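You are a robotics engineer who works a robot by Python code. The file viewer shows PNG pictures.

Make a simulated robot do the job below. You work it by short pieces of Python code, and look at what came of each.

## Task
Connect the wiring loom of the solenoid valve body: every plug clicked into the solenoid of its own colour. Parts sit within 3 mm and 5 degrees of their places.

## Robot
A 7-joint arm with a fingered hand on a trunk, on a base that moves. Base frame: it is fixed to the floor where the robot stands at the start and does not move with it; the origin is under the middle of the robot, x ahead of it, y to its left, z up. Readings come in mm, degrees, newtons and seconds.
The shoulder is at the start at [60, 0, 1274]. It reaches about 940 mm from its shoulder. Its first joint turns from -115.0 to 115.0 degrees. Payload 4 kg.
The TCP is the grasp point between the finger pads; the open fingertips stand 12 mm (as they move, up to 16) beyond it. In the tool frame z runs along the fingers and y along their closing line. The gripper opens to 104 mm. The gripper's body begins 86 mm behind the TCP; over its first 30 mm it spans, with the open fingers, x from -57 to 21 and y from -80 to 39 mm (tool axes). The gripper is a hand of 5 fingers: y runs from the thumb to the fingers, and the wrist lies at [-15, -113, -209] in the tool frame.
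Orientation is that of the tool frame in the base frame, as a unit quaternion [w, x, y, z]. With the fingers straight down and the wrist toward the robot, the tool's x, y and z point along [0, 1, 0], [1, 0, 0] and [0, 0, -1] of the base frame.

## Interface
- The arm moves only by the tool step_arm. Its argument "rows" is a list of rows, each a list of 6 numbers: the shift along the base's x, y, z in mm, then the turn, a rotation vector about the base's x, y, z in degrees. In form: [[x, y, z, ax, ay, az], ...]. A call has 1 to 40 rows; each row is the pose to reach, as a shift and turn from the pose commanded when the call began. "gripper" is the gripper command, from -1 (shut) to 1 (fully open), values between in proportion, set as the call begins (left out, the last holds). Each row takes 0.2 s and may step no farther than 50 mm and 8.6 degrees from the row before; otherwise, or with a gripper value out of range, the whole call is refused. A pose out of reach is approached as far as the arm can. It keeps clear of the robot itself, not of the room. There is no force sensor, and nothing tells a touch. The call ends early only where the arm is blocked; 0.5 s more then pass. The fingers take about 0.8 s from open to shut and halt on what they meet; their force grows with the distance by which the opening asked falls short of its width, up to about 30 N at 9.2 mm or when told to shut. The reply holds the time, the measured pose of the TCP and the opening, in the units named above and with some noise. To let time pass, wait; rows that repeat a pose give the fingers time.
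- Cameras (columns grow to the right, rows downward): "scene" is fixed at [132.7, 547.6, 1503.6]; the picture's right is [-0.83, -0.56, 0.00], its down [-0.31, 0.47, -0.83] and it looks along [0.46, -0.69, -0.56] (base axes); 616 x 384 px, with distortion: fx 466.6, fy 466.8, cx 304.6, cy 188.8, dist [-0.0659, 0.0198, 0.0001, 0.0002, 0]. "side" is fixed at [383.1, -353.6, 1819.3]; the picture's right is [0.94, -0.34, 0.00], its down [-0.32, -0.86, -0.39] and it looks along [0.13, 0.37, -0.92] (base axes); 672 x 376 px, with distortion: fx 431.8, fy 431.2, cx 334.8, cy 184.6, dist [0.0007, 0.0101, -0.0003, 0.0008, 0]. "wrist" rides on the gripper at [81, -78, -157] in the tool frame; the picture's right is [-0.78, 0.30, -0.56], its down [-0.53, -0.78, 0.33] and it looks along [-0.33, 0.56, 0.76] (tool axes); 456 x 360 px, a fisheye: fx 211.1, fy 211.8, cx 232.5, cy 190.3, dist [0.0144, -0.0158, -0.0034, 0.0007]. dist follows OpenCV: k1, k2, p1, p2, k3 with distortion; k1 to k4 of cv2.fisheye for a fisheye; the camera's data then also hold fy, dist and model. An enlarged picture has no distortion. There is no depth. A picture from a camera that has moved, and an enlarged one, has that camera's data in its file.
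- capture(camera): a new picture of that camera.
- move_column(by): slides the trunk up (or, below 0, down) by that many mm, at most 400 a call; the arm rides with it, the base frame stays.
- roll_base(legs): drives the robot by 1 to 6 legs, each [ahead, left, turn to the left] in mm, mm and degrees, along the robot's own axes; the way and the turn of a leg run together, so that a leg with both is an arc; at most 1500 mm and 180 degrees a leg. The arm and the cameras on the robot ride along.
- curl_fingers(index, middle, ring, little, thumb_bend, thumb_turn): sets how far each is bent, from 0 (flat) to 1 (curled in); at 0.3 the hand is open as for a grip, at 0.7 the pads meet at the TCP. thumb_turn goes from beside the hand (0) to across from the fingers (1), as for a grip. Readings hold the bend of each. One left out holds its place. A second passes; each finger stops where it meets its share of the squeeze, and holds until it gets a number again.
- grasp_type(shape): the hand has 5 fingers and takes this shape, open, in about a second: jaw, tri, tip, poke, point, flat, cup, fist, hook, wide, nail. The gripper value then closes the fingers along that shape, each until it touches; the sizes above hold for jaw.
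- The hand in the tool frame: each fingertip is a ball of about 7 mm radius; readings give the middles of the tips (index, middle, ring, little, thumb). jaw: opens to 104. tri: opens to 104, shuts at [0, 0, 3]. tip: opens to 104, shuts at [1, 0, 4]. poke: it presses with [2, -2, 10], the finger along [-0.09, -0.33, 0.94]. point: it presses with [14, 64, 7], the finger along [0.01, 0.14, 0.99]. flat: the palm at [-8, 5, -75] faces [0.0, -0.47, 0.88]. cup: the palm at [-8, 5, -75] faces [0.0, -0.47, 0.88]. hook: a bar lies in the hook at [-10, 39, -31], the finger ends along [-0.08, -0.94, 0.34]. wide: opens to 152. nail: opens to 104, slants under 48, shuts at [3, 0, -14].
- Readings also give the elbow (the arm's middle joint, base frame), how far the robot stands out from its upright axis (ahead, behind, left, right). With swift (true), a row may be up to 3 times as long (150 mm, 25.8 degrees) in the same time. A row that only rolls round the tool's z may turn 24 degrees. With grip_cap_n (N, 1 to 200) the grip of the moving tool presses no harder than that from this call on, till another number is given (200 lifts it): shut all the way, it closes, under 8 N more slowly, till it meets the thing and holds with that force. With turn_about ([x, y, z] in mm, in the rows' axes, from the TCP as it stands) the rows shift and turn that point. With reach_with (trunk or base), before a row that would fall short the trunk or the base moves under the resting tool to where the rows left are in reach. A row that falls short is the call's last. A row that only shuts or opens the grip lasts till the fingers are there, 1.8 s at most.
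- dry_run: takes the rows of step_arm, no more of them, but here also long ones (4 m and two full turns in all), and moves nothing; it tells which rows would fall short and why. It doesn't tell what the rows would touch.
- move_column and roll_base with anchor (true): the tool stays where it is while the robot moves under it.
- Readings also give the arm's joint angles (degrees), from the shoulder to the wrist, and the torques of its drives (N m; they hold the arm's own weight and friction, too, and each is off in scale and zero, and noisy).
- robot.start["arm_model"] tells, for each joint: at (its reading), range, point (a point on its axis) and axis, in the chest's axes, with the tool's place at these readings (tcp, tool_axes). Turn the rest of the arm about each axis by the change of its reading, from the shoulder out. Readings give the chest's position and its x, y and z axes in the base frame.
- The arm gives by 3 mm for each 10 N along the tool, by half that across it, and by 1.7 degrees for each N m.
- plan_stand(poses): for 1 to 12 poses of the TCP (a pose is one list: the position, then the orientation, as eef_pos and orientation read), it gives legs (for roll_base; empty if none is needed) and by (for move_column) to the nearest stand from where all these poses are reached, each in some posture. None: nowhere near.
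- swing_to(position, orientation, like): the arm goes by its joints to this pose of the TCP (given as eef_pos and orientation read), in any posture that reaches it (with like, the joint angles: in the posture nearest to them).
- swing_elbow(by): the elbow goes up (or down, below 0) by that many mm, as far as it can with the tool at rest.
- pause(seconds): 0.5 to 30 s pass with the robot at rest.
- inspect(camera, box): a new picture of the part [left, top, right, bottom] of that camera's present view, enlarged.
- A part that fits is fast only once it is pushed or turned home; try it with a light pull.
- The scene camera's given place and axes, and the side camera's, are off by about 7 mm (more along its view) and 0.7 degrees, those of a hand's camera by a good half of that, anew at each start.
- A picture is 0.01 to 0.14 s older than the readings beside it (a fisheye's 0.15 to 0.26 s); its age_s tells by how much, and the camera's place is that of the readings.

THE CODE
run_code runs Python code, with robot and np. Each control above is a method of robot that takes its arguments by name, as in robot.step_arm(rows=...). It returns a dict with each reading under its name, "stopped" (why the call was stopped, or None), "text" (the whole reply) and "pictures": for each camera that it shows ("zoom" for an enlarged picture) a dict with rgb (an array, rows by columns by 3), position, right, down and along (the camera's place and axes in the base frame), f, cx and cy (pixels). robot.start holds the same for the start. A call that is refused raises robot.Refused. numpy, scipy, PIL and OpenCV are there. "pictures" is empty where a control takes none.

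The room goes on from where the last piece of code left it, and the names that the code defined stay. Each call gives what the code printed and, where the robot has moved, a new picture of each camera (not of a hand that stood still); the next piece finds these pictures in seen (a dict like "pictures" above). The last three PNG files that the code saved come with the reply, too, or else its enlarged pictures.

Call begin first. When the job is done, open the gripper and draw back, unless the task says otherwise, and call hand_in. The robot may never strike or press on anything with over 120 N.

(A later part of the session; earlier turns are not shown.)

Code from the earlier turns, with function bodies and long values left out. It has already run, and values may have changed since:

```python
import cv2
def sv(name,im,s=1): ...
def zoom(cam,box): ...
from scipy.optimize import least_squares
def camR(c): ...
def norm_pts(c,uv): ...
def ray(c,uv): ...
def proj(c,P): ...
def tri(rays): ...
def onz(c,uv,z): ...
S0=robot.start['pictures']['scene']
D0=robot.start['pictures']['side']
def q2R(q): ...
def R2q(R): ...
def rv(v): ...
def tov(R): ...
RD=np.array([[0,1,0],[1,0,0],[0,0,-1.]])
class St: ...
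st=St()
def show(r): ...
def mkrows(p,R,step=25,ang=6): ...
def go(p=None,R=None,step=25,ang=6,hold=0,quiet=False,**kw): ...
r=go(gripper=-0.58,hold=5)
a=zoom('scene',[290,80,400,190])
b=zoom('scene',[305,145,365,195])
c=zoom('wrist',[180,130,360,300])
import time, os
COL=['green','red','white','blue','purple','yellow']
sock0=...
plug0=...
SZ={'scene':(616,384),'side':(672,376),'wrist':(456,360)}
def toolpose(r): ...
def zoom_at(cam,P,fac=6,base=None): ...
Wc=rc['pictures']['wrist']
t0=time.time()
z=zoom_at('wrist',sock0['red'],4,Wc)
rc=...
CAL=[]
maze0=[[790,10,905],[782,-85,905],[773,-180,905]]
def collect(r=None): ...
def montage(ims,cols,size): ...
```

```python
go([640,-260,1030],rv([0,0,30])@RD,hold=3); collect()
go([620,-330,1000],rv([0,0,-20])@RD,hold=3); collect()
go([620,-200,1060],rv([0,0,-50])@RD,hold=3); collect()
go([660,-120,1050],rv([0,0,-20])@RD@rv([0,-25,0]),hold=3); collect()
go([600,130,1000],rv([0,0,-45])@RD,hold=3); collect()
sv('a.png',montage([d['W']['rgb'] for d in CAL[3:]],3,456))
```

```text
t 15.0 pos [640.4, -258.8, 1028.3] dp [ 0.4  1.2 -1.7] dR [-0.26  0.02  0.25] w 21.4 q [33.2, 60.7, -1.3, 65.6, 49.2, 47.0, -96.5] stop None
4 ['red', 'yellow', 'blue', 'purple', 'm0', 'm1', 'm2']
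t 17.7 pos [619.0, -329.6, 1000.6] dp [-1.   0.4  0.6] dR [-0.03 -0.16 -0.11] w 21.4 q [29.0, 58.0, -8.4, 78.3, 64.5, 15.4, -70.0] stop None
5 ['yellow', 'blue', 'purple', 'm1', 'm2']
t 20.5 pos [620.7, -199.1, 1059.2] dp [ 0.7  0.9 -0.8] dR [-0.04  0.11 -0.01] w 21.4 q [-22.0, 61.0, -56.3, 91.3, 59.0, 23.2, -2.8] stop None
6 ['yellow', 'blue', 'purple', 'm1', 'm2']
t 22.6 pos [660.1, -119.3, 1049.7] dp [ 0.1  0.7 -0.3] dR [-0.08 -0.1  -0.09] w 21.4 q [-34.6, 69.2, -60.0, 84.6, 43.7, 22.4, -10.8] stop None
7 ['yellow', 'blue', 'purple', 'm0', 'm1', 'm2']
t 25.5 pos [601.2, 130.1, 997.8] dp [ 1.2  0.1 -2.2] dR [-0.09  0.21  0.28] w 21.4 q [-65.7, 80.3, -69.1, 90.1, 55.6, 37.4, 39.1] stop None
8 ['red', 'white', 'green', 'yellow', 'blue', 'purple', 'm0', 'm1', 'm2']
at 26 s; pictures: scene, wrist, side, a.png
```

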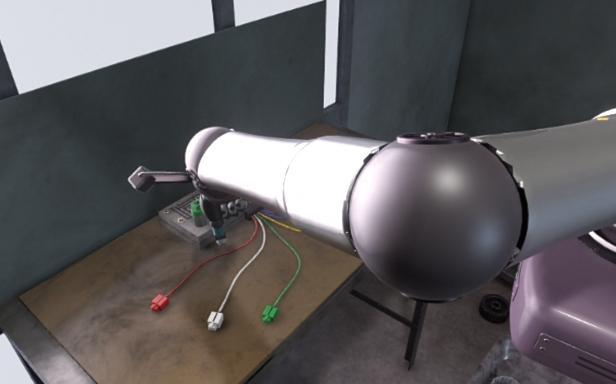

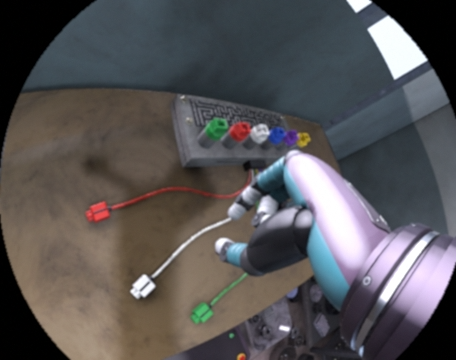

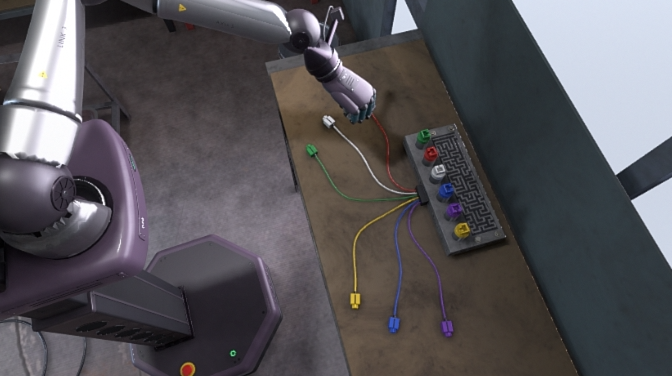

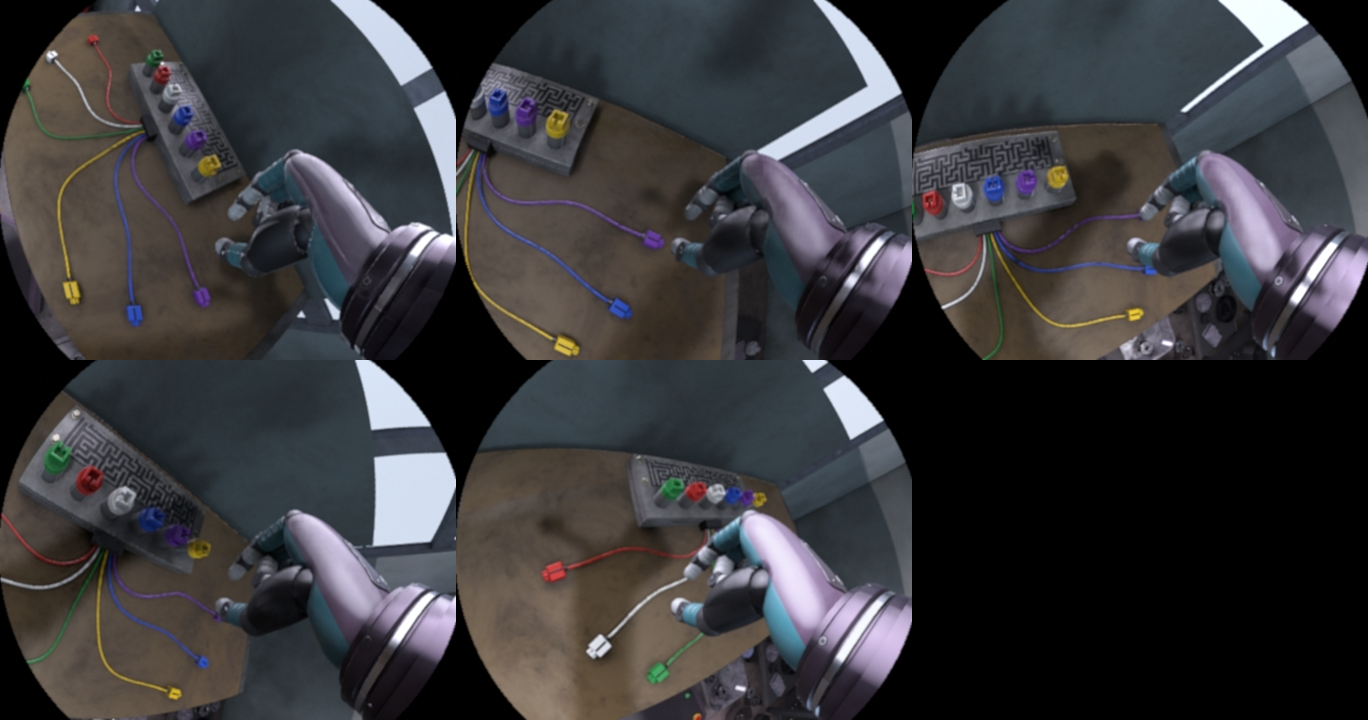

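```python
go([420,0,1100],rv([0,0,0])@RD,hold=3)
FIX={}
for cam in ['scene','side']:
    FIX[cam]={k:zoom_at(cam,P,6) for k,P in list(plug0.items())+[('m%d'%i,m) for i,m in enumerate(maze0)]+[('s'+k,v) for k,v in sock0.items()]}
def rectify(c,P,ex,ey,nx,ny,res):
    # picture of plane through P; columns along ex, rows along ey
    gx,gy=np.meshgrid((np.arange(nx)-(nx-1)/2)*res,(np.arange(ny)-(ny-1)/2)*res)
    pts=np.array(P)+gx[...,None]*np.array(ex)+gy[...,None]*np.array(ey)
    uv=proj(c,pts.reshape(-1,3)).reshape(ny,nx,2).astype(np.float32)
    return cv2.remap(c['rgb'],uv[...,0],uv[...,1],cv2.INTER_CUBIC)
EX=np.array([0,-1.,0]);EY=np.array([-1.,0,0])
ims=[];idx=[]
views=[('scene',FIX['scene']),('side',FIX['side'])]+[(i,d['z']) for i,d in enumerate(CAL)]
for k in COL:
    for v,zz in views:
        P=np.array(plug0[k]);P[2]=883
        im=rectify(zz[k],P,EX,EY,300,300,0.25) if k in zz else np.zeros((300,300,3),np.uint8)
        ims.append(im)
sv('a.png',montage(ims,10,150))
```

```text
t 28.2 pos [419.3, 0.2, 1099.0] dp [-0.7  0.2 -1. ] dR [-0.08  0.08  0.08] w 21.4 q [15.2, 12.8, 12.5, 138.4, 2.5, -7.8, -6.6] stop None
at 28 s; pictures: scene, wrist, side, a.png
```

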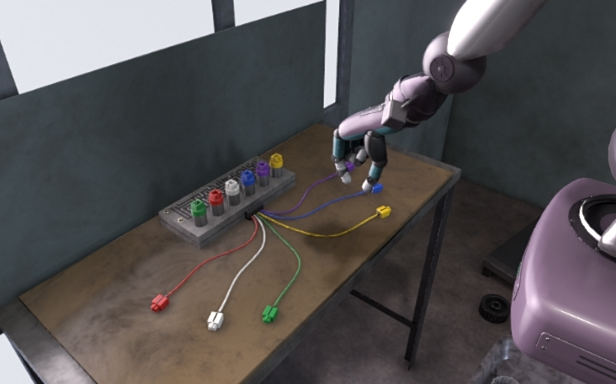

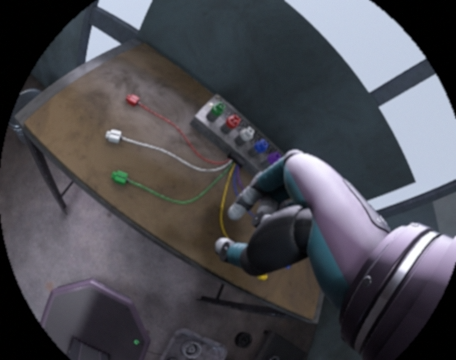

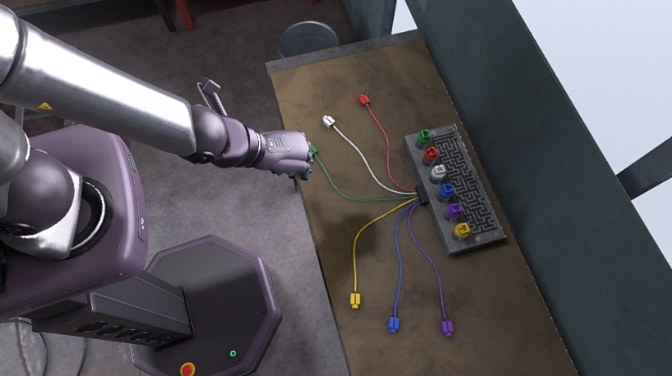

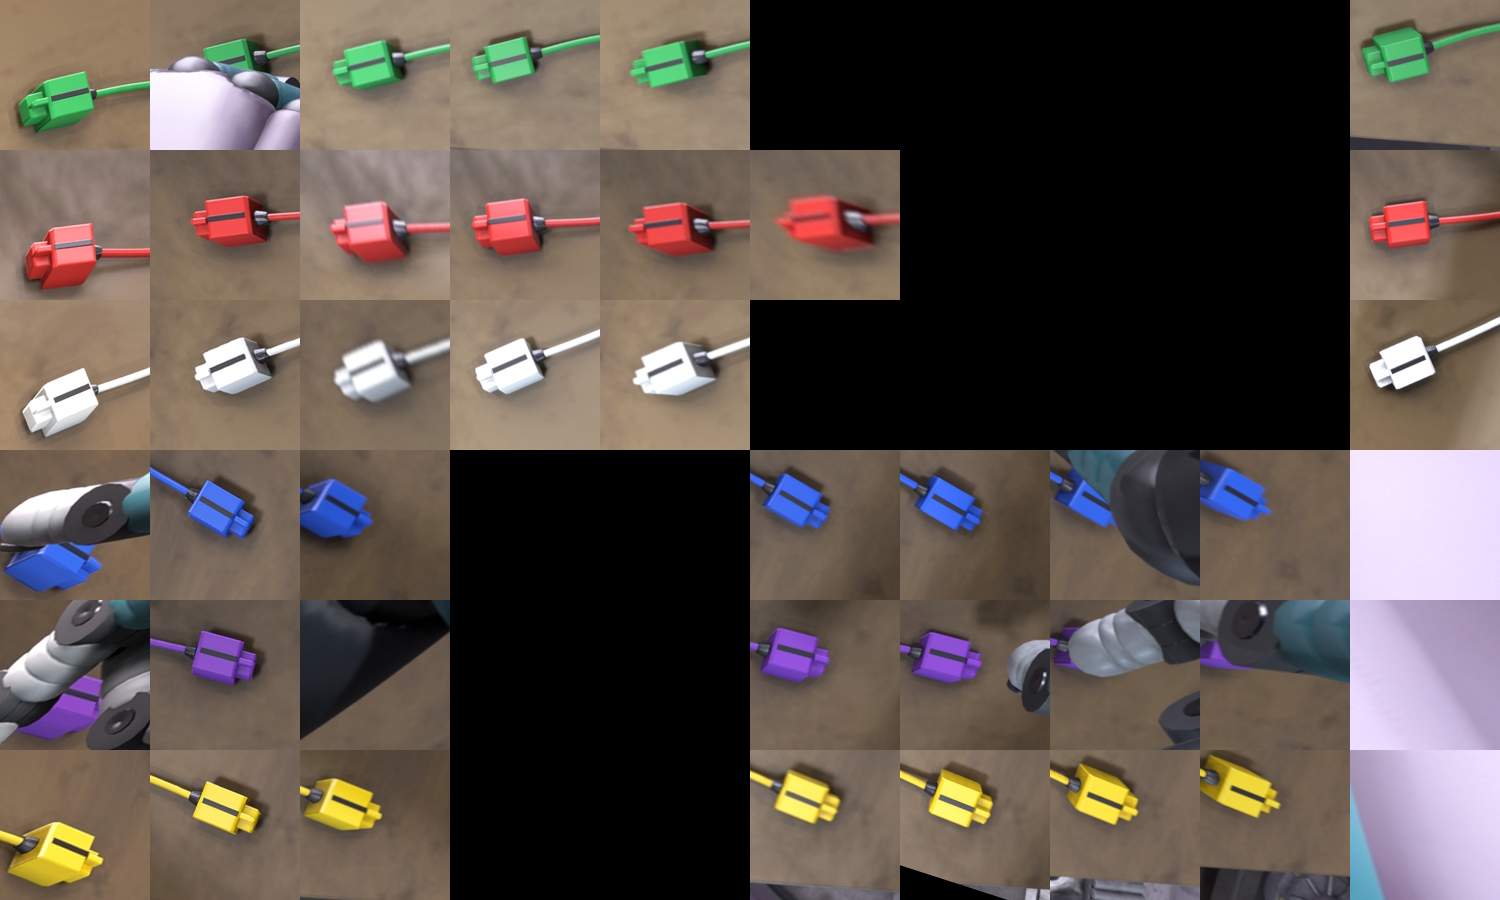

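```python
go([370,-80,1220],RD,hold=2)
for cam,ks in [('scene',['blue','purple']),('side',['green'])]:
    for k in ks: FIX[cam][k]=zoom_at(cam,plug0[k],6)
from scipy.special import erf
ang0={'green':-12,'red':-4,'white':-24,'blue':32,'purple':8,'yellow':21}
def fit_stripe(im,ang,res=0.25):
    V=im.max(2).astype(np.float32)
    n=101; gx,gy=np.meshgrid((np.arange(n)-50)*res,(np.arange(n)-50)*res)
    c,s=np.cos(np.radians(ang)),np.sin(np.radians(ang))
    a=gx*c+gy*s;b=-gx*s+gy*c
    mask=((abs(a)<10.8)&(abs(b)<5)).astype(np.float32)
    T=1-((abs(a)<9.8)&(abs(b)<1.5)).astype(np.float32)
    T=(T-(T*mask).sum()/mask.sum())*mask
    M=cv2.matchTemplate(V,T,cv2.TM_CCORR); _,mx,_,loc=cv2.minMaxLoc(M)
    x0,y0=loc[0]+50,loc[1]+50
    sub=V[y0-50:y0+51,x0-50:x0+51]
    m=(abs(a)<10.9)&(abs(b)<4.5)
    def f(p):
        c,s=np.cos(p[2]),np.sin(p[2]);X=gx[m]-p[0];Y=gy[m]-p[1]
        A=X*c+Y*s;B=-X*s+Y*c
        g=0.25*(erf((A+p[3]/2)/p[7])-erf((A-p[3]/2)/p[7]))*(erf((B+p[4]/2)/p[7])-erf((B-p[4]/2)/p[7]))
        return p[5]-p[6]*g-sub[m]
    o=least_squares(f,[0,0,np.radians(ang),19.5,3,220,130,0.5],loss='soft_l1',f_scale=8)
    p=o.x
    return np.array([(x0-(im.shape[1]-1)/2)*res+p[0],(y0-(im.shape[0]-1)/2)*res+p[1]]),np.degrees(p[2]),p[3],p[4],p[6],p[7],np.sqrt(np.mean(o.fun**2))
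OBS=[]
bad={('blue',5),('blue',7),('purple',0),('purple',5),('purple',6),('purple',7),('yellow',7),('red',3),('white',0)}
for k in COL:
    for v,zz in views:
        if k not in zz or (k,v) in bad: continue
        P=np.array(plug0[k]);P[2]=883
        im=rectify(zz[k],P,EX,EY,300,300,0.25)
        c,an,L,W,con,bl,rms=fit_stripe(im,ang0[k])
        Q=P+c[0]*EX+c[1]*EY
        print(k,v,Q,'%.1f L%.1f W%.1f con%.0f blur%.2f rms%.1f'%(an,L,W,con,bl,rms))
        OBS.append((k,v,zz[k],proj(zz[k],Q)[0]))
```

```text
t 33.5 pos [369.3, -80.2, 1218.9] dp [-0.7 -0.2 -1.1] dR [-0.08  0.08  0.  ] w 21.4 q [-83.7, 27.8, -123.7, 135.0, -113.2, -48.7, 100.8] stop None
green scene [487.16 111.61 883.  ] -13.4 L59.9 W2.8 con127 blur0.24 rms14.1
green side [498.34 128.42 883.  ] -14.3 L19.9 W2.7 con110 blur0.30 rms12.4
green 0 [497.62 133.18 883.  ] -14.5 L19.8 W2.5 con124 blur0.59 rms15.9
green 1 [518.36 107.51 883.  ] -14.0 L81.9 W3.0 con74 blur0.57 rms30.8
green 2 [497.05 134.41 883.  ] -14.3 L19.7 W2.6 con121 blur0.49 rms14.4
green 7 [499.69 138.54 883.  ] -14.2 L18.9 W2.8 con103 blur0.40 rms16.6
red scene [658.99 221.13 883.  ] -7.1 L19.5 W2.9 con107 blur0.24 rms16.5
red side [672.72 220.28 883.  ] -7.4 L19.7 W2.7 con164 blur0.47 rms14.4
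red 0 [666.   242.57 883.  ] 161.0 L-12.8 W-52.9 con121 blur3.49 rms30.9
red 1 [671.4  229.68 883.  ] -7.6 L19.6 W2.8 con132 blur0.47 rms16.4
red 2 [669.38 226.5  883.  ] -7.5 L19.4 W2.5 con172 blur0.80 rms15.7
red 7 [670.23 229.71 883.  ] -7.7 L18.7 W2.6 con161 blur0.41 rms16.5
white scene [551.57 194.67 883.  ] -22.7 L19.1 W2.7 con161 blur0.21 rms7.8
white side [566.39 191.98 883.  ] -23.2 L19.3 W2.7 con171 blur-0.27 rms10.0
white 1 [566.24 200.89 883.  ] -23.5 L18.5 W2.5 con145 blur0.30 rms4.2
white 2 [564.21 198.06 883.  ] -23.3 L18.7 W2.4 con159 blur0.47 rms4.6
white 7 [565.9  201.56 883.  ] -23.4 L18.4 W2.4 con188 blur0.28 rms12.3
blue scene [ 507.21 -317.    883.  ] 30.6 L19.4 W3.1 con165 blur0.71 rms20.2
blue side [ 527.55 -314.85  883.  ] 30.4 L19.7 W2.8 con158 blur0.42 rms19.2
blue 0 [ 528.61 -302.44  883.  ] 30.1 L18.8 W2.7 con159 blur0.89 rms15.0
blue 3 [ 530.8  -304.45  883.  ] 30.0 L19.1 W2.5 con167 blur0.59 rms17.8
blue 4 [ 528.73 -306.03  883.  ] 29.9 L19.2 W2.6 con179 blur0.44 rms22.2
blue 6 [ 533.46 -301.72  883.  ] 29.8 L18.7 W2.5 con178 blur0.70 rms10.0
purple scene [ 608.79 -364.54  883.  ] 15.5 L19.5 W3.1 con129 blur0.66 rms16.5
purple side [ 628.66 -359.32  883.  ] 15.1 L19.9 W2.8 con123 blur0.39 rms15.4
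purple 3 [ 630.35 -347.57  883.  ] 14.9 L19.2 W2.7 con143 blur0.56 rms17.2
purple 4 [ 628.19 -348.81  883.  ] 14.8 L19.2 W2.7 con144 blur0.41 rms18.3
yellow scene [ 449.82 -241.19  883.  ] 22.6 L19.2 W2.9 con191 blur0.40 rms19.8
yellow side [ 469.96 -241.11  883.  ] 22.0 L19.1 W2.7 con163 blur0.25 rms14.3
yellow 0 [ 471.54 -230.66  883.  ] 21.7 L18.7 W2.5 con194 blur0.51 rms14.9
yellow 3 [ 473.77 -232.59  883.  ] 21.7 L18.9 W2.5 con156 blur0.55 rms14.4
yellow 4 [ 471.7  -234.39  883.  ] 21.4 L19.1 W2.7 con152 blur0.24 rms16.5
yellow 5 [ 473.04 -233.42  883.  ] 21.7 L19.0 W2.6 con186 blur0.45 rms14.7
yellow 6 [ 476.4  -229.94  883.  ] 21.5 L18.7 W2.6 con183 blur0.46 rms11.7
at 34 s; pictures: scene, wrist, side, 144_zoom.png, 145_zoom.png, 146_zoom.png
```

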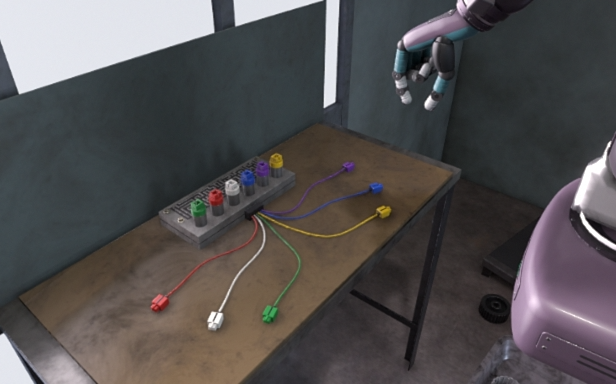

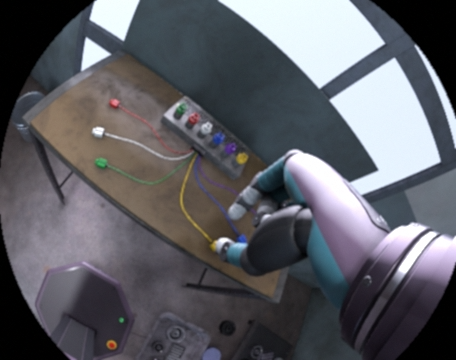

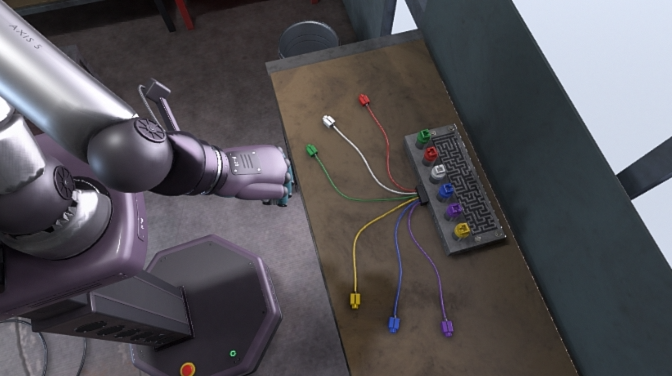

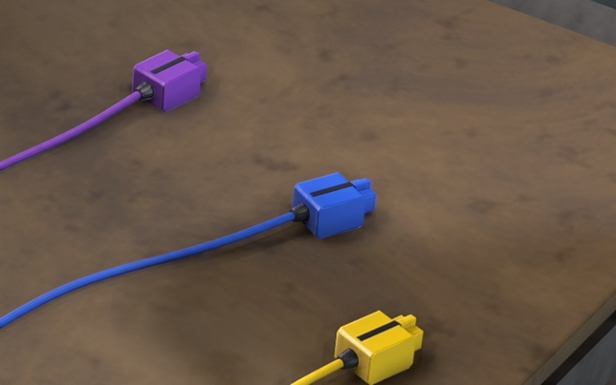

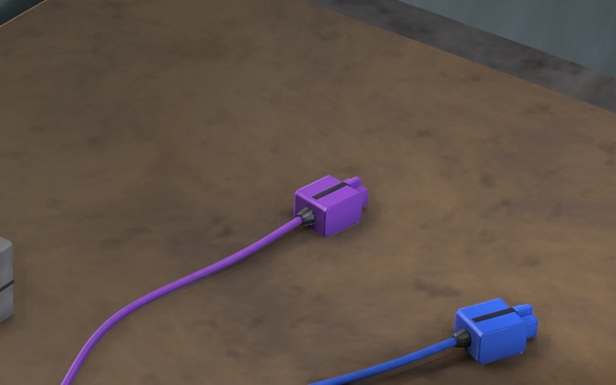

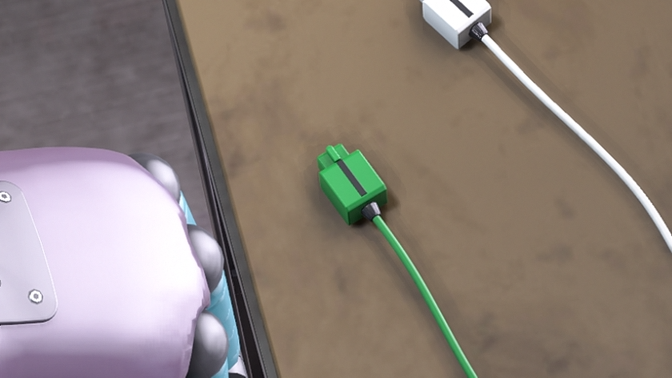

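```python
OBS=[o for o in OBS if (o[0],o[1]) not in [('green','scene'),('green',1),('red',0)]]
vd=dict(views)
for k,v,P in [('green','scene',[482.5,132,883]),('green',1,[499.5,137,883]),('red',0,[668,225,883])]:
    P=np.array(P,float); im=rectify(vd[v][k],P,EX,EY,131,131,0.25)
    c,an,L,W,con,bl,rms=fit_stripe(im,ang0[k]); Q=P+c[0]*EX+c[1]*EY
    print(k,v,Q,'%.1f L%.1f W%.1f con%.0f blur%.2f rms%.1f'%(an,L,W,con,bl,rms))
    if 17<L<21: OBS.append((k,v,vd[v][k],proj(vd[v][k],Q)[0]))
ims=[]
for k in ['m0','m1','m2']:
    for v,zz in views:
        P=np.array(maze0[int(k[1])])
        ims.append(rectify(zz[k],P,EX,EY,300,300,0.4) if k in zz else np.zeros((300,300,3),np.uint8))
sv('a.png',montage(ims,10,200))
```

```text
green scene [482.57 130.81 883.  ] -13.4 L20.4 W2.8 con127 blur0.24 rms18.4
green 1 [499.38 137.55 883.  ] -14.3 L20.2 W2.7 con96 blur0.33 rms16.6
red 0 [664.03 242.44 883.  ] 521.1 L-13.7 W-49.0 con124 blur3.48 rms30.8
at 34 s; pictures: a.png
```

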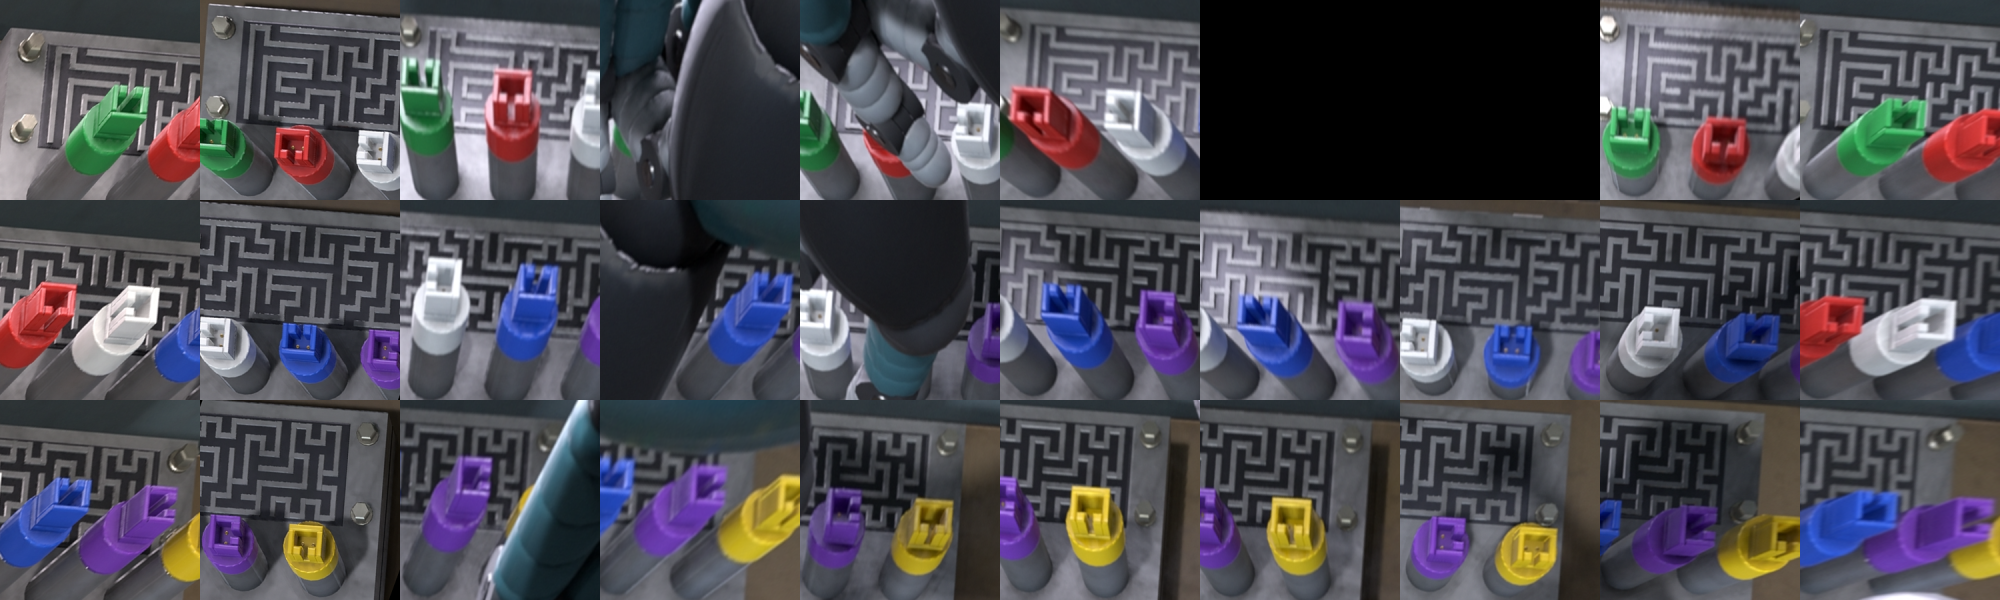

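```python
CORR={'scene':np.zeros(6),'side':np.zeros(6),'wrist':np.zeros(6)}
def orth(R):
    U,_,V=np.linalg.svd(R); return U@V
def fixcam(c,corr=None,extra=None,cam=None):
    cam=cam or c['cam']
    d=CORR[cam] if corr is None else corr
    if extra is not None: d=d+extra
    R=orth(camR(c)); o=dict(c)
    o['position']=np.array(c['position'],float)+R.T@d[:3]
    R2=rv(d[3:])@R; o['right'],o['down'],o['along']=R2
    return o
def pj(c,P):
    q=(np.atleast_2d(P)-c['position'])@camR(c).T
    return q[:,:2]/q[:,2:]*c['f']+[c['cx'],c['cy']]
PT={k:np.array([*plug0[k][:2],883.]) for k in COL}
def BA(OBS,PT,verbose=True):
    keys=list(PT); vs=sorted({o[1] for o in OBS if not isinstance(o[1],str)})
    def unpack(x):
        C={'scene':x[0:6],'side':x[6:12],'wrist':x[12:18]}
        P={k:x[18+3*i:21+3*i] for i,k in enumerate(keys)}
        b=18+3*len(keys); E={v:x[b+6*i:b+6*i+6] for i,v in enumerate(vs)}
        return C,P,E
    def f(x,raw=False):
        C,P,E=unpack(x); res=[]
        for k,v,c,uv in OBS:
            cc=fixcam(c,C[c['cam']],E.get(v))
            dist=(P[k]-cc['position'])@cc['along']
            res.append((pj(cc,P[k])[0]-uv)*dist/c['f']/0.2)
        if raw: return np.array(res)*0.2
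        res=list(np.ravel(res))
        for cam,s in [('scene',1),('side',1),('wrist',0.6)]: res+=list(C[cam]/(np.array([7,7,9,.7,.7,.7])*s))
        for v in vs: res+=list(E[v]/np.array([.3,.3,.3,.06,.06,.06]))
        for grp in [[k for k in keys if k in COL],[k for k in keys if k.startswith('mz')]]:
            if grp:
                zs=np.array([P[k][2] for k in grp]); res+=list((zs-zs.mean())/0.1)
        return np.array(res)
    x0=np.r_[CORR['scene'],CORR['side'],CORR['wrist'],np.concatenate([PT[k] for k in keys]),np.zeros(6*len(vs))]
    o=least_squares(f,x0,loss='soft_l1',f_scale=2,x_scale='jac')
    C,P,E=unpack(o.x); r=f(o.x,True)
    sd=np.sqrt(np.diag(np.linalg.inv(o.jac.T@o.jac)))
    if verbose:
        print('rms',np.sqrt((r**2).mean()),'cost',o.cost)
        for i,k in enumerate(C): print(k,C[k],'sd',sd[6*i:6*i+6])
        for i,k in enumerate(keys): print(k,P[k],sd[18+3*i:21+3*i])
        for v in vs: print('view',v,E[v])
        for ob,rr in zip(OBS,r):
            if np.linalg.norm(rr)>0.5: print('big',ob[0],ob[1],rr)
    return C,P,E
C,PT,E=BA(OBS,PT); CORR.update(C)
```

```text
rms 0.09900914899503276 cost 29.22568395447257
scene [-5.4  -3.6   6.37  0.43  0.86  0.54] sd [1.85 1.98 1.74 0.08 0.1  0.09]
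side [-5.56 -2.36  5.56 -0.17 -0.07  0.23] sd [3.81 2.77 1.99 0.14 0.21 0.1 ]
wrist [-1.22 -0.89 -1.77  0.32 -0.    0.02] sd [1.1  0.97 1.33 0.11 0.11 0.09]
green [496.52 137.83 877.59] [0.5  0.48 1.66]
red [671.66 231.05 877.55] [0.53 0.54 1.66]
white [564.78 202.36 877.5 ] [0.51 0.51 1.66]
blue [ 527.33 -306.39  877.53] [0.52 0.5  1.66]
purple [ 628.87 -350.65  877.56] [0.53 0.55 1.66]
yellow [ 469.26 -232.84  877.57] [0.52 0.48 1.65]
view 0 [-0.28 -0.1  -0.2  -0.03  0.09 -0.  ]
view 1 [-0.11  0.24 -0.12  0.04  0.04  0.03]
view 2 [ 0.29 -0.21  0.34 -0.06 -0.15 -0.01]
view 3 [-0.09  0.32 -0.18  0.07  0.04  0.02]
view 4 [ 0.17 -0.34  0.47 -0.09 -0.11 -0.05]
view 5 [-0.15  0.03 -0.02  0.01  0.04 -0.02]
view 6 [-0.08  0.26 -0.22  0.15  0.04  0.  ]
view 7 [ 0.27 -0.2   0.05 -0.04 -0.05  0.02]
at 34 s; pictures: none, as the robot has not moved
```

```python
def hp(im):
    g=im.astype(np.float32).mean(2); g=np.log(g+10)
    return cv2.GaussianBlur(g,(0,0),1.5)-cv2.GaussianBlur(g,(0,0),14)
def subpix(M):
    _,mx,_,(x,y)=cv2.minMaxLoc(M)
    if not(0<x<M.shape[1]-1 and 0<y<M.shape[0]-1): return x,y,0
    dx=0.5*(M[y,x-1]-M[y,x+1])/(M[y,x-1]-2*mx+M[y,x+1]); dy=0.5*(M[y-1,x]-M[y+1,x])/(M[y-1,x]-2*mx+M[y+1,x])
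    return x+dx,y+dy,mx
def maze_obs(zm,verbose=False):
    out=[];P0={}
    for j,(mk,xy) in enumerate([('m0',(815,35)),('m0',(812,0)),('m1',(805,-60)),('m1',(802,-95)),('m2',(797,-150)),('m2',(795,-180))]):
        P=np.array([*xy,zm]); key='mz%d'%j; P0[key]=P
        ref=hp(rectify(fixcam(FIX['side'][mk]),P,EX,EY,241,241,0.25))[120-45:120+46,120-70:120+71]
        for v,zz in views:
            if mk not in zz: continue
            cc=fixcam(zz[mk],extra=E.get(v))
            im=hp(rectify(cc,P,EX,EY,221,171,0.25))
            x,y,s=subpix(cv2.matchTemplate(im,ref,cv2.TM_CCOEFF_NORMED))
            Q=P+(x-40)*0.25*EX+(y-40)*0.25*EY
            if verbose: print(key,v,Q-P,round(s,2))
            if s>0.6: out.append((key,v,zz[mk],pj(cc,Q)[0]))
    return out,P0
mo,P0=maze_obs(898.,True)
```

```text
mz0 scene [ 1.57 -2.36  0.  ] 0.93
mz0 side [ 0. -0.  0.] 1.0
mz0 0 [ 0.74 -0.82  0.  ] 0.91
mz0 1 [3.96 4.6  0.  ] 0.13
mz0 2 [-4.54  0.55  0.  ] 0.17
mz0 3 [1.65 1.38 0.  ] 0.95
mz0 6 [ 1.28 -0.89  0.  ] 0.95
mz0 7 [ 0.74 -2.54  0.  ] 0.94
mz1 scene [ 1.54 -2.44  0.  ] 0.67
mz1 side [-0.  0.  0.] 1.0
mz1 0 [ 0.3  -1.36  0.  ] 0.55
mz1 1 [ 0.75 10.    0.  ] 0
mz1 2 [ 0.88 -1.36  0.  ] 0.35
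mz1 3 [1.66 1.24 0.  ] 0.95
mz1 6 [ 0.92 -1.27  0.  ] 0.93
mz1 7 [ 0.64 -2.74  0.  ] 0.87
mz2 scene [ 1.45 -2.43  0.  ] 0.6
mz2 side [-0.  0.  0.] 1.0
mz2 0 [ -0.25 -10.     0.  ] 0
mz2 1 [  5. -10.   0.] 0
mz2 2 [8.52 8.41 0.  ] 0.24
mz2 3 [1.01 0.52 0.  ] 0.89
mz2 4 [2.15 2.15 0.  ] 0.89
mz2 5 [1.31 0.   0.  ] 0.93
mz2 6 [ 0.53 -1.41  0.  ] 0.94
mz2 7 [ 0.26 -2.71  0.  ] 0.88
mz3 scene [ 1.45 -2.66  0.  ] 0.58
mz3 side [ 0. -0.  0.] 1.0
mz3 0 [ 0.23 -0.64  0.  ] 0.56
mz3 1 [ 0.53 -3.17  0.  ] 0.37
mz3 2 [-9.84  3.22  0.  ] 0.18
mz3 3 [0.71 0.35 0.  ] 0.92
mz3 4 [1.29 1.66 0.  ] 0.86
mz3 5 [ 1.38 -0.2   0.  ] 0.92
mz3 6 [ 0.54 -1.4   0.  ] 0.92
mz3 7 [ 0.26 -3.08  0.  ] 0.87
mz4 scene [ 1.52 -3.07  0.  ] 0.56
mz4 side [ 0. -0.  0.] 1.0
mz4 0 [ 9.03 -1.77  0.  ] 0.62
mz4 1 [ 0.68 -2.56  0.  ] 0.58
mz4 2 [ 0.07 -1.95  0.  ] 0.88
mz4 3 [0.7  0.06 0.  ] 0.94
mz4 4 [1.05 0.84 0.  ] 0.93
mz4 5 [ 1.26 -0.54  0.  ] 0.96
mz4 6 [ 0.6  -1.68  0.  ] 0.9
mz4 7 [ 0.22 -3.99  0.  ] 0.88
mz5 scene [ 1.58 -3.01  0.  ] 0.76
mz5 side [-0.  0.  0.] 1.0
mz5 0 [ 0.62 -1.18  0.  ] 0.71
mz5 1 [ 0.76 -2.84  0.  ] 0.54
mz5 2 [-0.22 -2.17  0.  ] 0.9
mz5 3 [ 0.66 -0.07  0.  ] 0.93
mz5 4 [1.06 0.59 0.  ] 0.93
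mz5 5 [ 1.3 -0.7  0. ] 0.94
mz5 6 [ 0.57 -2.13  0.  ] 0.9
mz5 7 [ 0.25 -4.11  0.  ] 0.85
at 34 s; pictures: none, as the robot has not moved
```

```python
mo,P0=maze_obs(900.5)
mo=[o for o in mo if (o[0],o[1]) not in [('mz4',0),('mz2','scene')]]
PT.update(P0)
C,PT,E=BA(OBS+mo,PT); CORR.update(C)
```

```text
rms 0.10646860977172475 cost 53.55154086156389
scene [-7.46 -5.3   6.81  0.5   0.76  0.66] sd [1.34 1.59 1.38 0.06 0.07 0.06]
side [-3.17 -0.92  4.82 -0.24  0.04  0.23] sd [1.81 2.04 1.53 0.1  0.1  0.08]
wrist [-1.3  -1.32 -1.33  0.34 -0.07  0.12] sd [0.81 0.62 0.95 0.07 0.06 0.06]
green [497.05 137.43 877.84] [0.48 0.42 1.3 ]
red [671.86 230.82 877.8 ] [0.52 0.48 1.3 ]
white [565.17 202.01 877.75] [0.5  0.45 1.3 ]
blue [ 527.88 -307.1   877.79] [0.47 0.46 1.31]
purple [ 629.35 -351.33  877.8 ] [0.48 0.51 1.3 ]
yellow [ 469.81 -233.58  877.83] [0.46 0.43 1.3 ]
mz0 [816.03  34.9  899.54] [0.45 0.43 1.29]
mz1 [813.    -0.12 899.58] [0.44 0.42 1.29]
mz2 [805.92 -60.15 899.56] [0.42 0.41 1.28]
mz3 [802.87 -95.14 899.55] [0.42 0.41 1.28]
mz4 [ 797.89 -150.33  899.56] [0.42 0.41 1.28]
mz5 [ 795.9  -180.43  899.6 ] [0.43 0.42 1.28]
view 0 [-0.15 -0.19 -0.63 -0.04  0.08 -0.06]
view 1 [-0.07  0.28 -0.19  0.04  0.04  0.05]
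view 2 [ 0.36 -0.3   0.57 -0.1  -0.15  0.03]
view 3 [ 0.04  0.47 -0.45  0.12  0.01  0.04]
view 4 [-0.02 -0.63  0.6  -0.02 -0.24 -0.08]
view 5 [-0.23  0.21  0.55  0.    0.04 -0.02]
view 6 [-0.13  0.4  -0.31  0.1   0.05  0.01]
view 7 [ 0.24 -0.32 -0.   -0.07  0.01  0.02]
big mz2 4 [-0.01  0.56]
at 34 s; pictures: none, as the robot has not moved
```

```python
def getview(v,k):
    if isinstance(v,str): return fixcam(FIX[v]['s'+k])
    mk={'green':'m0','red':'m0','white':'m1','blue':'m1','purple':'m2','yellow':'m2'}[k]
    return fixcam(vd[v][mk],extra=E.get(v)) if mk in vd[v] else None
def grid(im,res,stepmm=5):
    im=im.copy();h,w=im.shape[:2]
    for i in range(-10,11):
        for j in range(-10,11):
            x=int(round((w-1)/2+i*stepmm/res));y=int(round((h-1)/2+j*stepmm/res))
            if 0<=x<w and 0<=y<h: cv2.circle(im,(x,y),2 if (i or j) else 4,(0,255,255),-1)
    return im
ims=[]
for k in ['red','blue','yellow']:
    for v in ['scene','side',6,3]:
        P=np.array(sock0[k])+[6,9,0];P[2]=952
        ims.append(grid(rectify(getview(v,k),P,EX,EY,401,401,0.1),0.1))
sv('a.png',montage(ims,4,401))
```

```text
at 34 s; pictures: a.png
```

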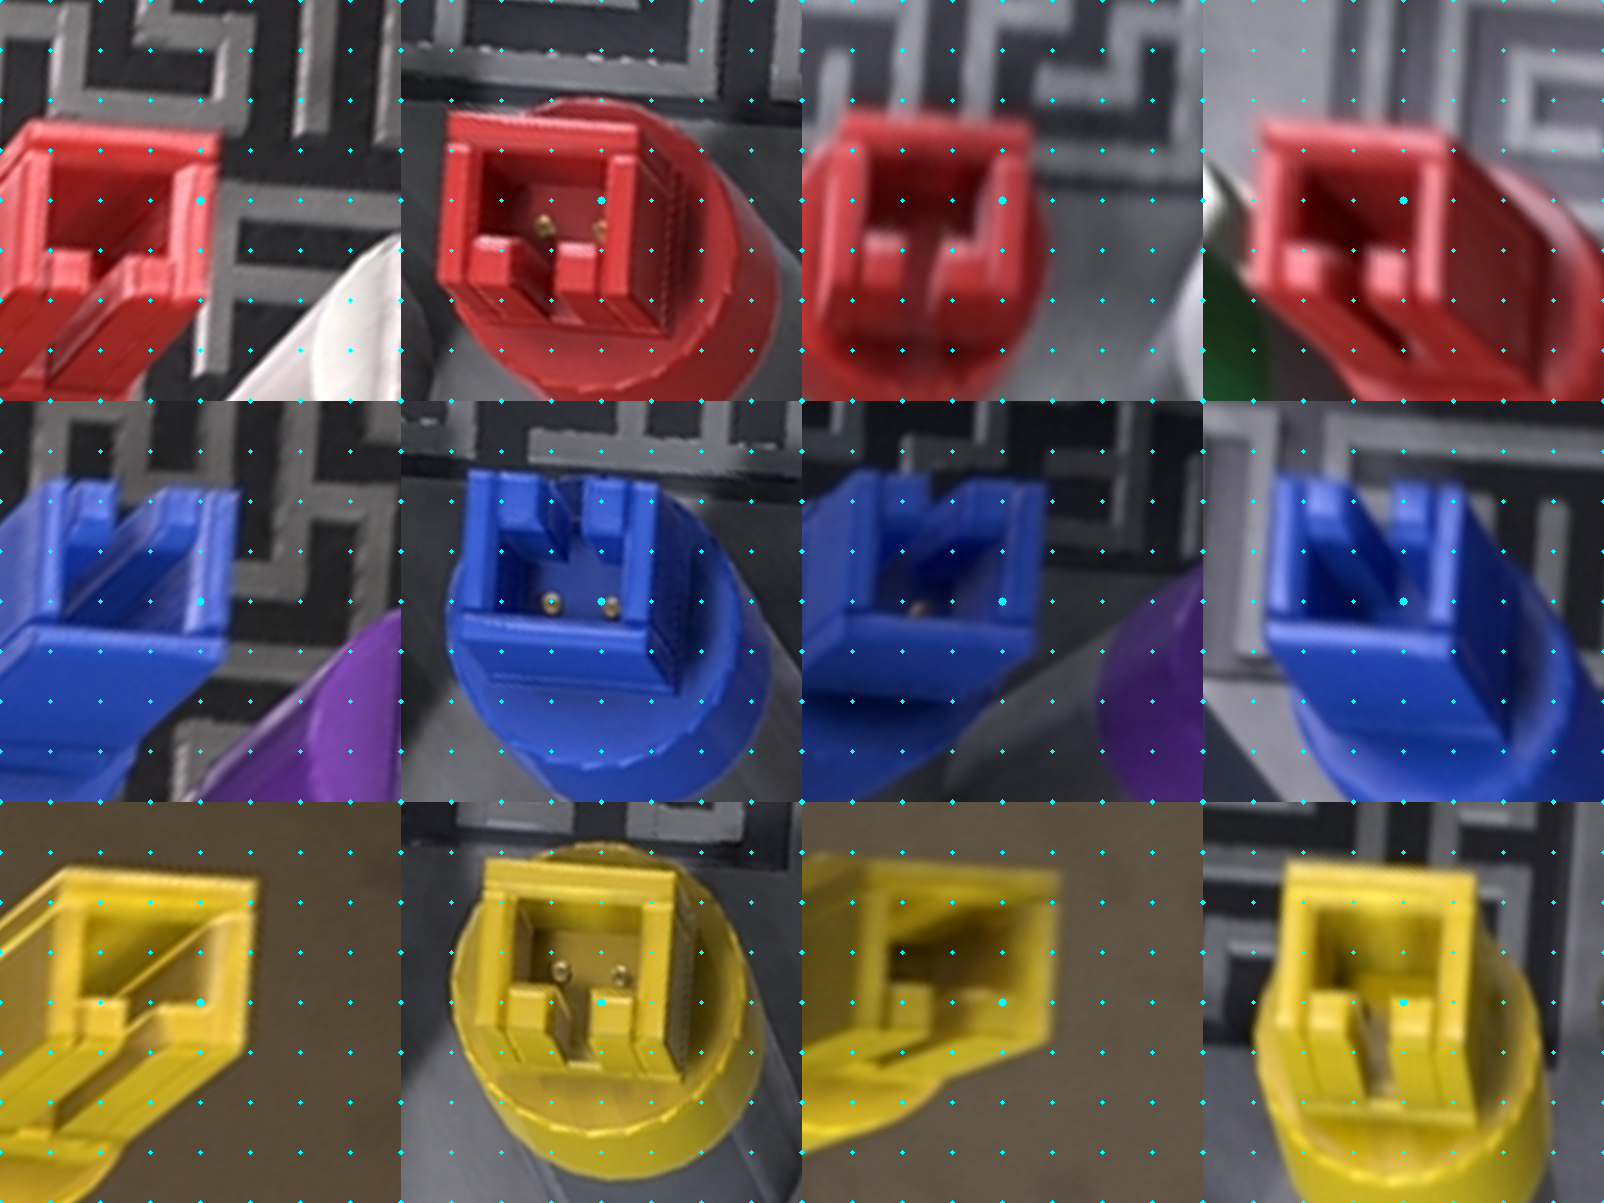

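```python
from scipy.ndimage import map_coordinates
# object frame columns: (w,u,n)?  I use x=n (nose), y=w, z=u (rib)
PD=dict(L=22.,W=20.,H=16.,nl=10.,nw=12.,nh=8.5,rl=9.,rw=3.,rh=3.,sl=19.,sw=2.6,no=0.)
def plug_boxes(d=None):
    d=d or PD;L=d['L']/2
    return [np.array([[-L,-d['W']/2,-d['H']/2],[L,d['W']/2,d['H']/2]]),
            np.array([[L,-d['nw']/2,-d['nh']/2+d['no']],[L+d['nl'],d['nw']/2,d['nh']/2+d['no']]]),
            np.array([[L,-d['rw']/2,d['nh']/2+d['no']],[L+d['rl'],d['rw']/2,d['nh']/2+d['rh']+d['no']]])]
def box_edges(b):
    E=[]
    for ax in range(3):
        o=[i for i in range(3) if i!=ax]
        for i in (0,1):
            for j in (0,1):
                p=np.zeros(3);p[o[0]]=b[i,o[0]];p[o[1]]=b[j,o[1]];q=p.copy();p[ax]=b[0,ax];q[ax]=b[1,ax];E.append((p,q))
    return E
def plug_edges(d=None):
    d=d or PD;E=[]
    for b in plug_boxes(d): E+=box_edges(b)
    h=d['H']/2+0.1;a=d['sl']/2;b=d['sw']/2
    c=[np.array(x) for x in [(-a,-b,h),(a,-b,h),(a,b,h),(-a,b,h)]]
    E+=[(c[i],c[(i+1)%4]) for i in range(4)]
    return np.array(E)
# socket frame = frame of nose: x down, z toward the slot, origin at the mouth centre on the top plane
SD=dict(iw=13.,ih=9.4,t=3.,tk=5.,sw=4.,dep=10.)
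def sock_boxes(d=None):
    d=d or SD;a=d['iw']/2;b=d['ih']/2;t=d['t'];k=d['tk'];D=d['dep'];s=d['sw']/2
    return [np.array(x,float) for x in [[[0,-a-t,-b-t],[D+2,a+t,-b]],[[0,-a-t,-b],[D+2,-a,b+k]],[[0,a,-b],[D+2,a+t,b+k]],[[0,-a,b],[D,-s,b+k]],[[0,s,b],[D,a,b+k]],[[D,-a,-b],[D+2,a,b+k]]]]
def sock_edges(d=None):
    d=d or SD;a=d['iw']/2;b=d['ih']/2;t=d['t'];k=d['tk'];D=d['dep'];s=d['sw']/2
    P=[(-a-t,-b-t),(a+t,-b-t),(a+t,b+k),(s,b+k),(s,b),(a,b),(a,-b),(-a,-b),(-a,b),(-s,b),(-s,b+k),(-a-t,b+k)]
    E=[]
    for i,p in enumerate(P):
        q=P[(i+1)%len(P)]; E.append(([0,*p],[0,*q])); E.append(([0,*p],[D+(2 if i in (0,1,2,11) else 0),*p]))
    return np.array(E,float)
def hit_boxes(pts,campos,boxes,eps=0.15):
    d=campos-pts; d/=np.linalg.norm(d,axis=1)[:,None]; d=np.where(abs(d)<1e-9,1e-9,d); hit=np.zeros(len(pts),bool)
    for b in boxes:
        t1=(b[0]+eps-pts)/d;t2=(b[1]-eps-pts)/d
        tn=np.minimum(t1,t2).max(1);tf=np.maximum(t1,t2).min(1)
        hit|=(tf>np.maximum(tn,0))
    return hit
def hit_caps(pts,campos,caps):
    hit=np.zeros(len(pts),bool); d=campos-pts; d/=np.linalg.norm(d,axis=1)[:,None]
    for a,b,r in caps:
        n=max(2,int(np.linalg.norm(b-a)/2)+1)
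        for c in np.linspace(a,b,n):
            v=c-pts;t=np.maximum((v*d).sum(1),0); hit|=np.linalg.norm(v-d*t[:,None],axis=1)<r
    return hit
def samples(E,step=0.7,marg=0.9):
    ei=[];ts=[]
    for i,(p,q) in enumerate(E):
        l=np.linalg.norm(q-p);m=min(marg,l*0.35);n=max(1,int((l-2*m)/step)+1)
        for t in (np.linspace(m,l-m,n)/l if n>1 else [0.5]): ei.append(i);ts.append(t)
    return np.array(ei),np.array(ts)
def epts(E,ei,ts): return E[ei,0]+(E[ei,1]-E[ei,0])*ts[:,None]
def visible(c,p,R,pts,boxes,caps=(),others=()):
    W=p+pts@R.T
    v=~hit_boxes(pts,(c['position']-p)@R,boxes)
    if len(caps): v&=~hit_caps(W,c['position'],caps)
    for (p2,R2,b2) in others: v&=~hit_boxes((W-p2)@R2,(c['position']-p2)@R2,b2,-0.2)
    uv=pj(c,W);h,w=c['rgb'].shape[:2]
    return v&(uv[:,0]>3)&(uv[:,1]>3)&(uv[:,0]<w-4)&(uv[:,1]<h-4)
def find_edges(c,p,R,E,ei,ts,boxes,rng,caps=(),others=()):
    pts=epts(E,ei,ts);v=visible(c,p,R,pts,boxes,caps,others);idx=np.where(v)[0]
    if len(idx)==0: return None
    if 'sm' not in c: c['sm']=cv2.GaussianBlur(np.sqrt(c['rgb'].astype(np.float32)+8)*16,(0,0),0.7)
    W=p+pts[idx]@R.T;T=(E[ei[idx],1]-E[ei[idx],0])@R.T;T/=np.linalg.norm(T,axis=1)[:,None]
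    uv=pj(c,W);tv=pj(c,W+T*0.1)-uv;tl=np.linalg.norm(tv,axis=1);tv/=tl[:,None];nv=np.c_[-tv[:,1],tv[:,0]]
    sc=c['f']/((p-c['position'])@c['along'])
    s=np.arange(-rng*sc-1,rng*sc+1.01,0.25)
    prof=0
    for o in (-0.5*sc*0.6,0,0.5*sc*0.6):
        X=uv[:,None,:]+s[None,:,None]*nv[:,None,:]+o*tv[:,None,:]
        prof=prof+np.stack([map_coordinates(c['sm'][...,k],[X[...,1],X[...,0]],order=1,mode='nearest') for k in range(3)],-1)/3
    g=np.linalg.norm(prof[:,4:]-prof[:,:-4],axis=2);s=s[2:-2]
    gw=g*np.exp(-0.5*(s/(rng*sc))**2)
    pk=np.zeros_like(g,bool);pk[:,1:-1]=(g[:,1:-1]>=g[:,:-2])&(g[:,1:-1]>=g[:,2:])
    j=(gw*pk).argmax(1);gm=(g*pk)[np.arange(len(j)),j]
    wgt=np.clip((gm-3)/14,0,1)*np.clip(tl/(0.1*sc),0,1)
    return dict(c=c,idx=idx,tgt=uv+s[j][:,None]*nv,nv=nv,w=wgt,sc=sc)
def fit_pose(cams,p,R,E,boxes,rngs=(2,1.5,1,0.7,0.7),caps=(),others=(),prior=(5,5,5,10,10,10),step=0.7,verbose=False):
    ei,ts=samples(E,step);pts=epts(E,ei,ts);p0=np.array(p,float);R0=R.copy();x=np.zeros(6);prior=np.array(prior,float)
    for rng in rngs:
        p=p0+x[:3];R=rv(x[3:])@R0
        M=[m for m in (find_edges(c,p,R,E,ei,ts,boxes,rng,caps,others) for c in cams) if m]
        def f(x):
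            p=p0+x[:3];R=rv(x[3:])@R0
            return np.concatenate([((pj(m['c'],p+pts[m['idx']]@R.T)-m['tgt'])*m['nv']).sum(1)/m['sc']*m['w']/0.3 for m in M]+[x/prior])
        o=least_squares(f,x,loss='cauchy',f_scale=max(1,rng));x=o.x
    r=o.fun[:-6]
    if verbose: print('fit d',x,'rms %.2f'%(np.sqrt(np.mean(r**2))*0.3),'n',[int(m['w'].sum()) for m in M])
    return p0+x[:3],rv(x[3:])@R0
def overlay(c,objs,P,half=25,size=450,caps=()):
    sc=c['f']/((np.array(P)-c['position'])@c['along']);uv0=pj(c,P)[0];k=size/(2*half*sc)
    A=np.array([[k,0,size/2-k*uv0[0]],[0,k,size/2-k*uv0[1]]])
    im=cv2.warpAffine(c['rgb'],A,(size,size),flags=cv2.INTER_CUBIC)
    for i,(p,R,E,boxes,col) in enumerate(objs):
        ei,ts=samples(E,0.8,0.0);pts=epts(E,ei,ts);v=visible(c,p,R,pts,boxes,caps,[(o[0],o[1],o[3]) for j,o in enumerate(objs) if j!=i])
        for q in pj(c,p+pts[v]@R.T)@A[:,:2].T+A[:,2]: cv2.circle(im,(int(q[0]*16),int(q[1]*16)),14,col,-1,cv2.LINE_AA,4)
    return im
def Rflat(head): return rv([0,0,head])
head0={'green':104.3,'red':97.6,'white':113.4,'blue':-120,'purple':-104.9,'yellow':-111.6}
PCAM={k:[fixcam(o[2],extra=E.get(o[1])) for o in OBS if o[0]==k] for k in COL}
PLUG={k:(PT[k]-[0,0,PD['H']/2+0.1],Rflat(head0[k])) for k in COL}
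ims=[overlay(c,[(*PLUG[k],plug_edges(),plug_boxes(),(0,255,255))],PLUG[k][0]) for k in ['red','yellow'] for c in (PCAM[k][:3]+PCAM[k][-1:])]
sv('a.png',montage(ims,4,450))
```

```text
at 34 s; pictures: a.png
```

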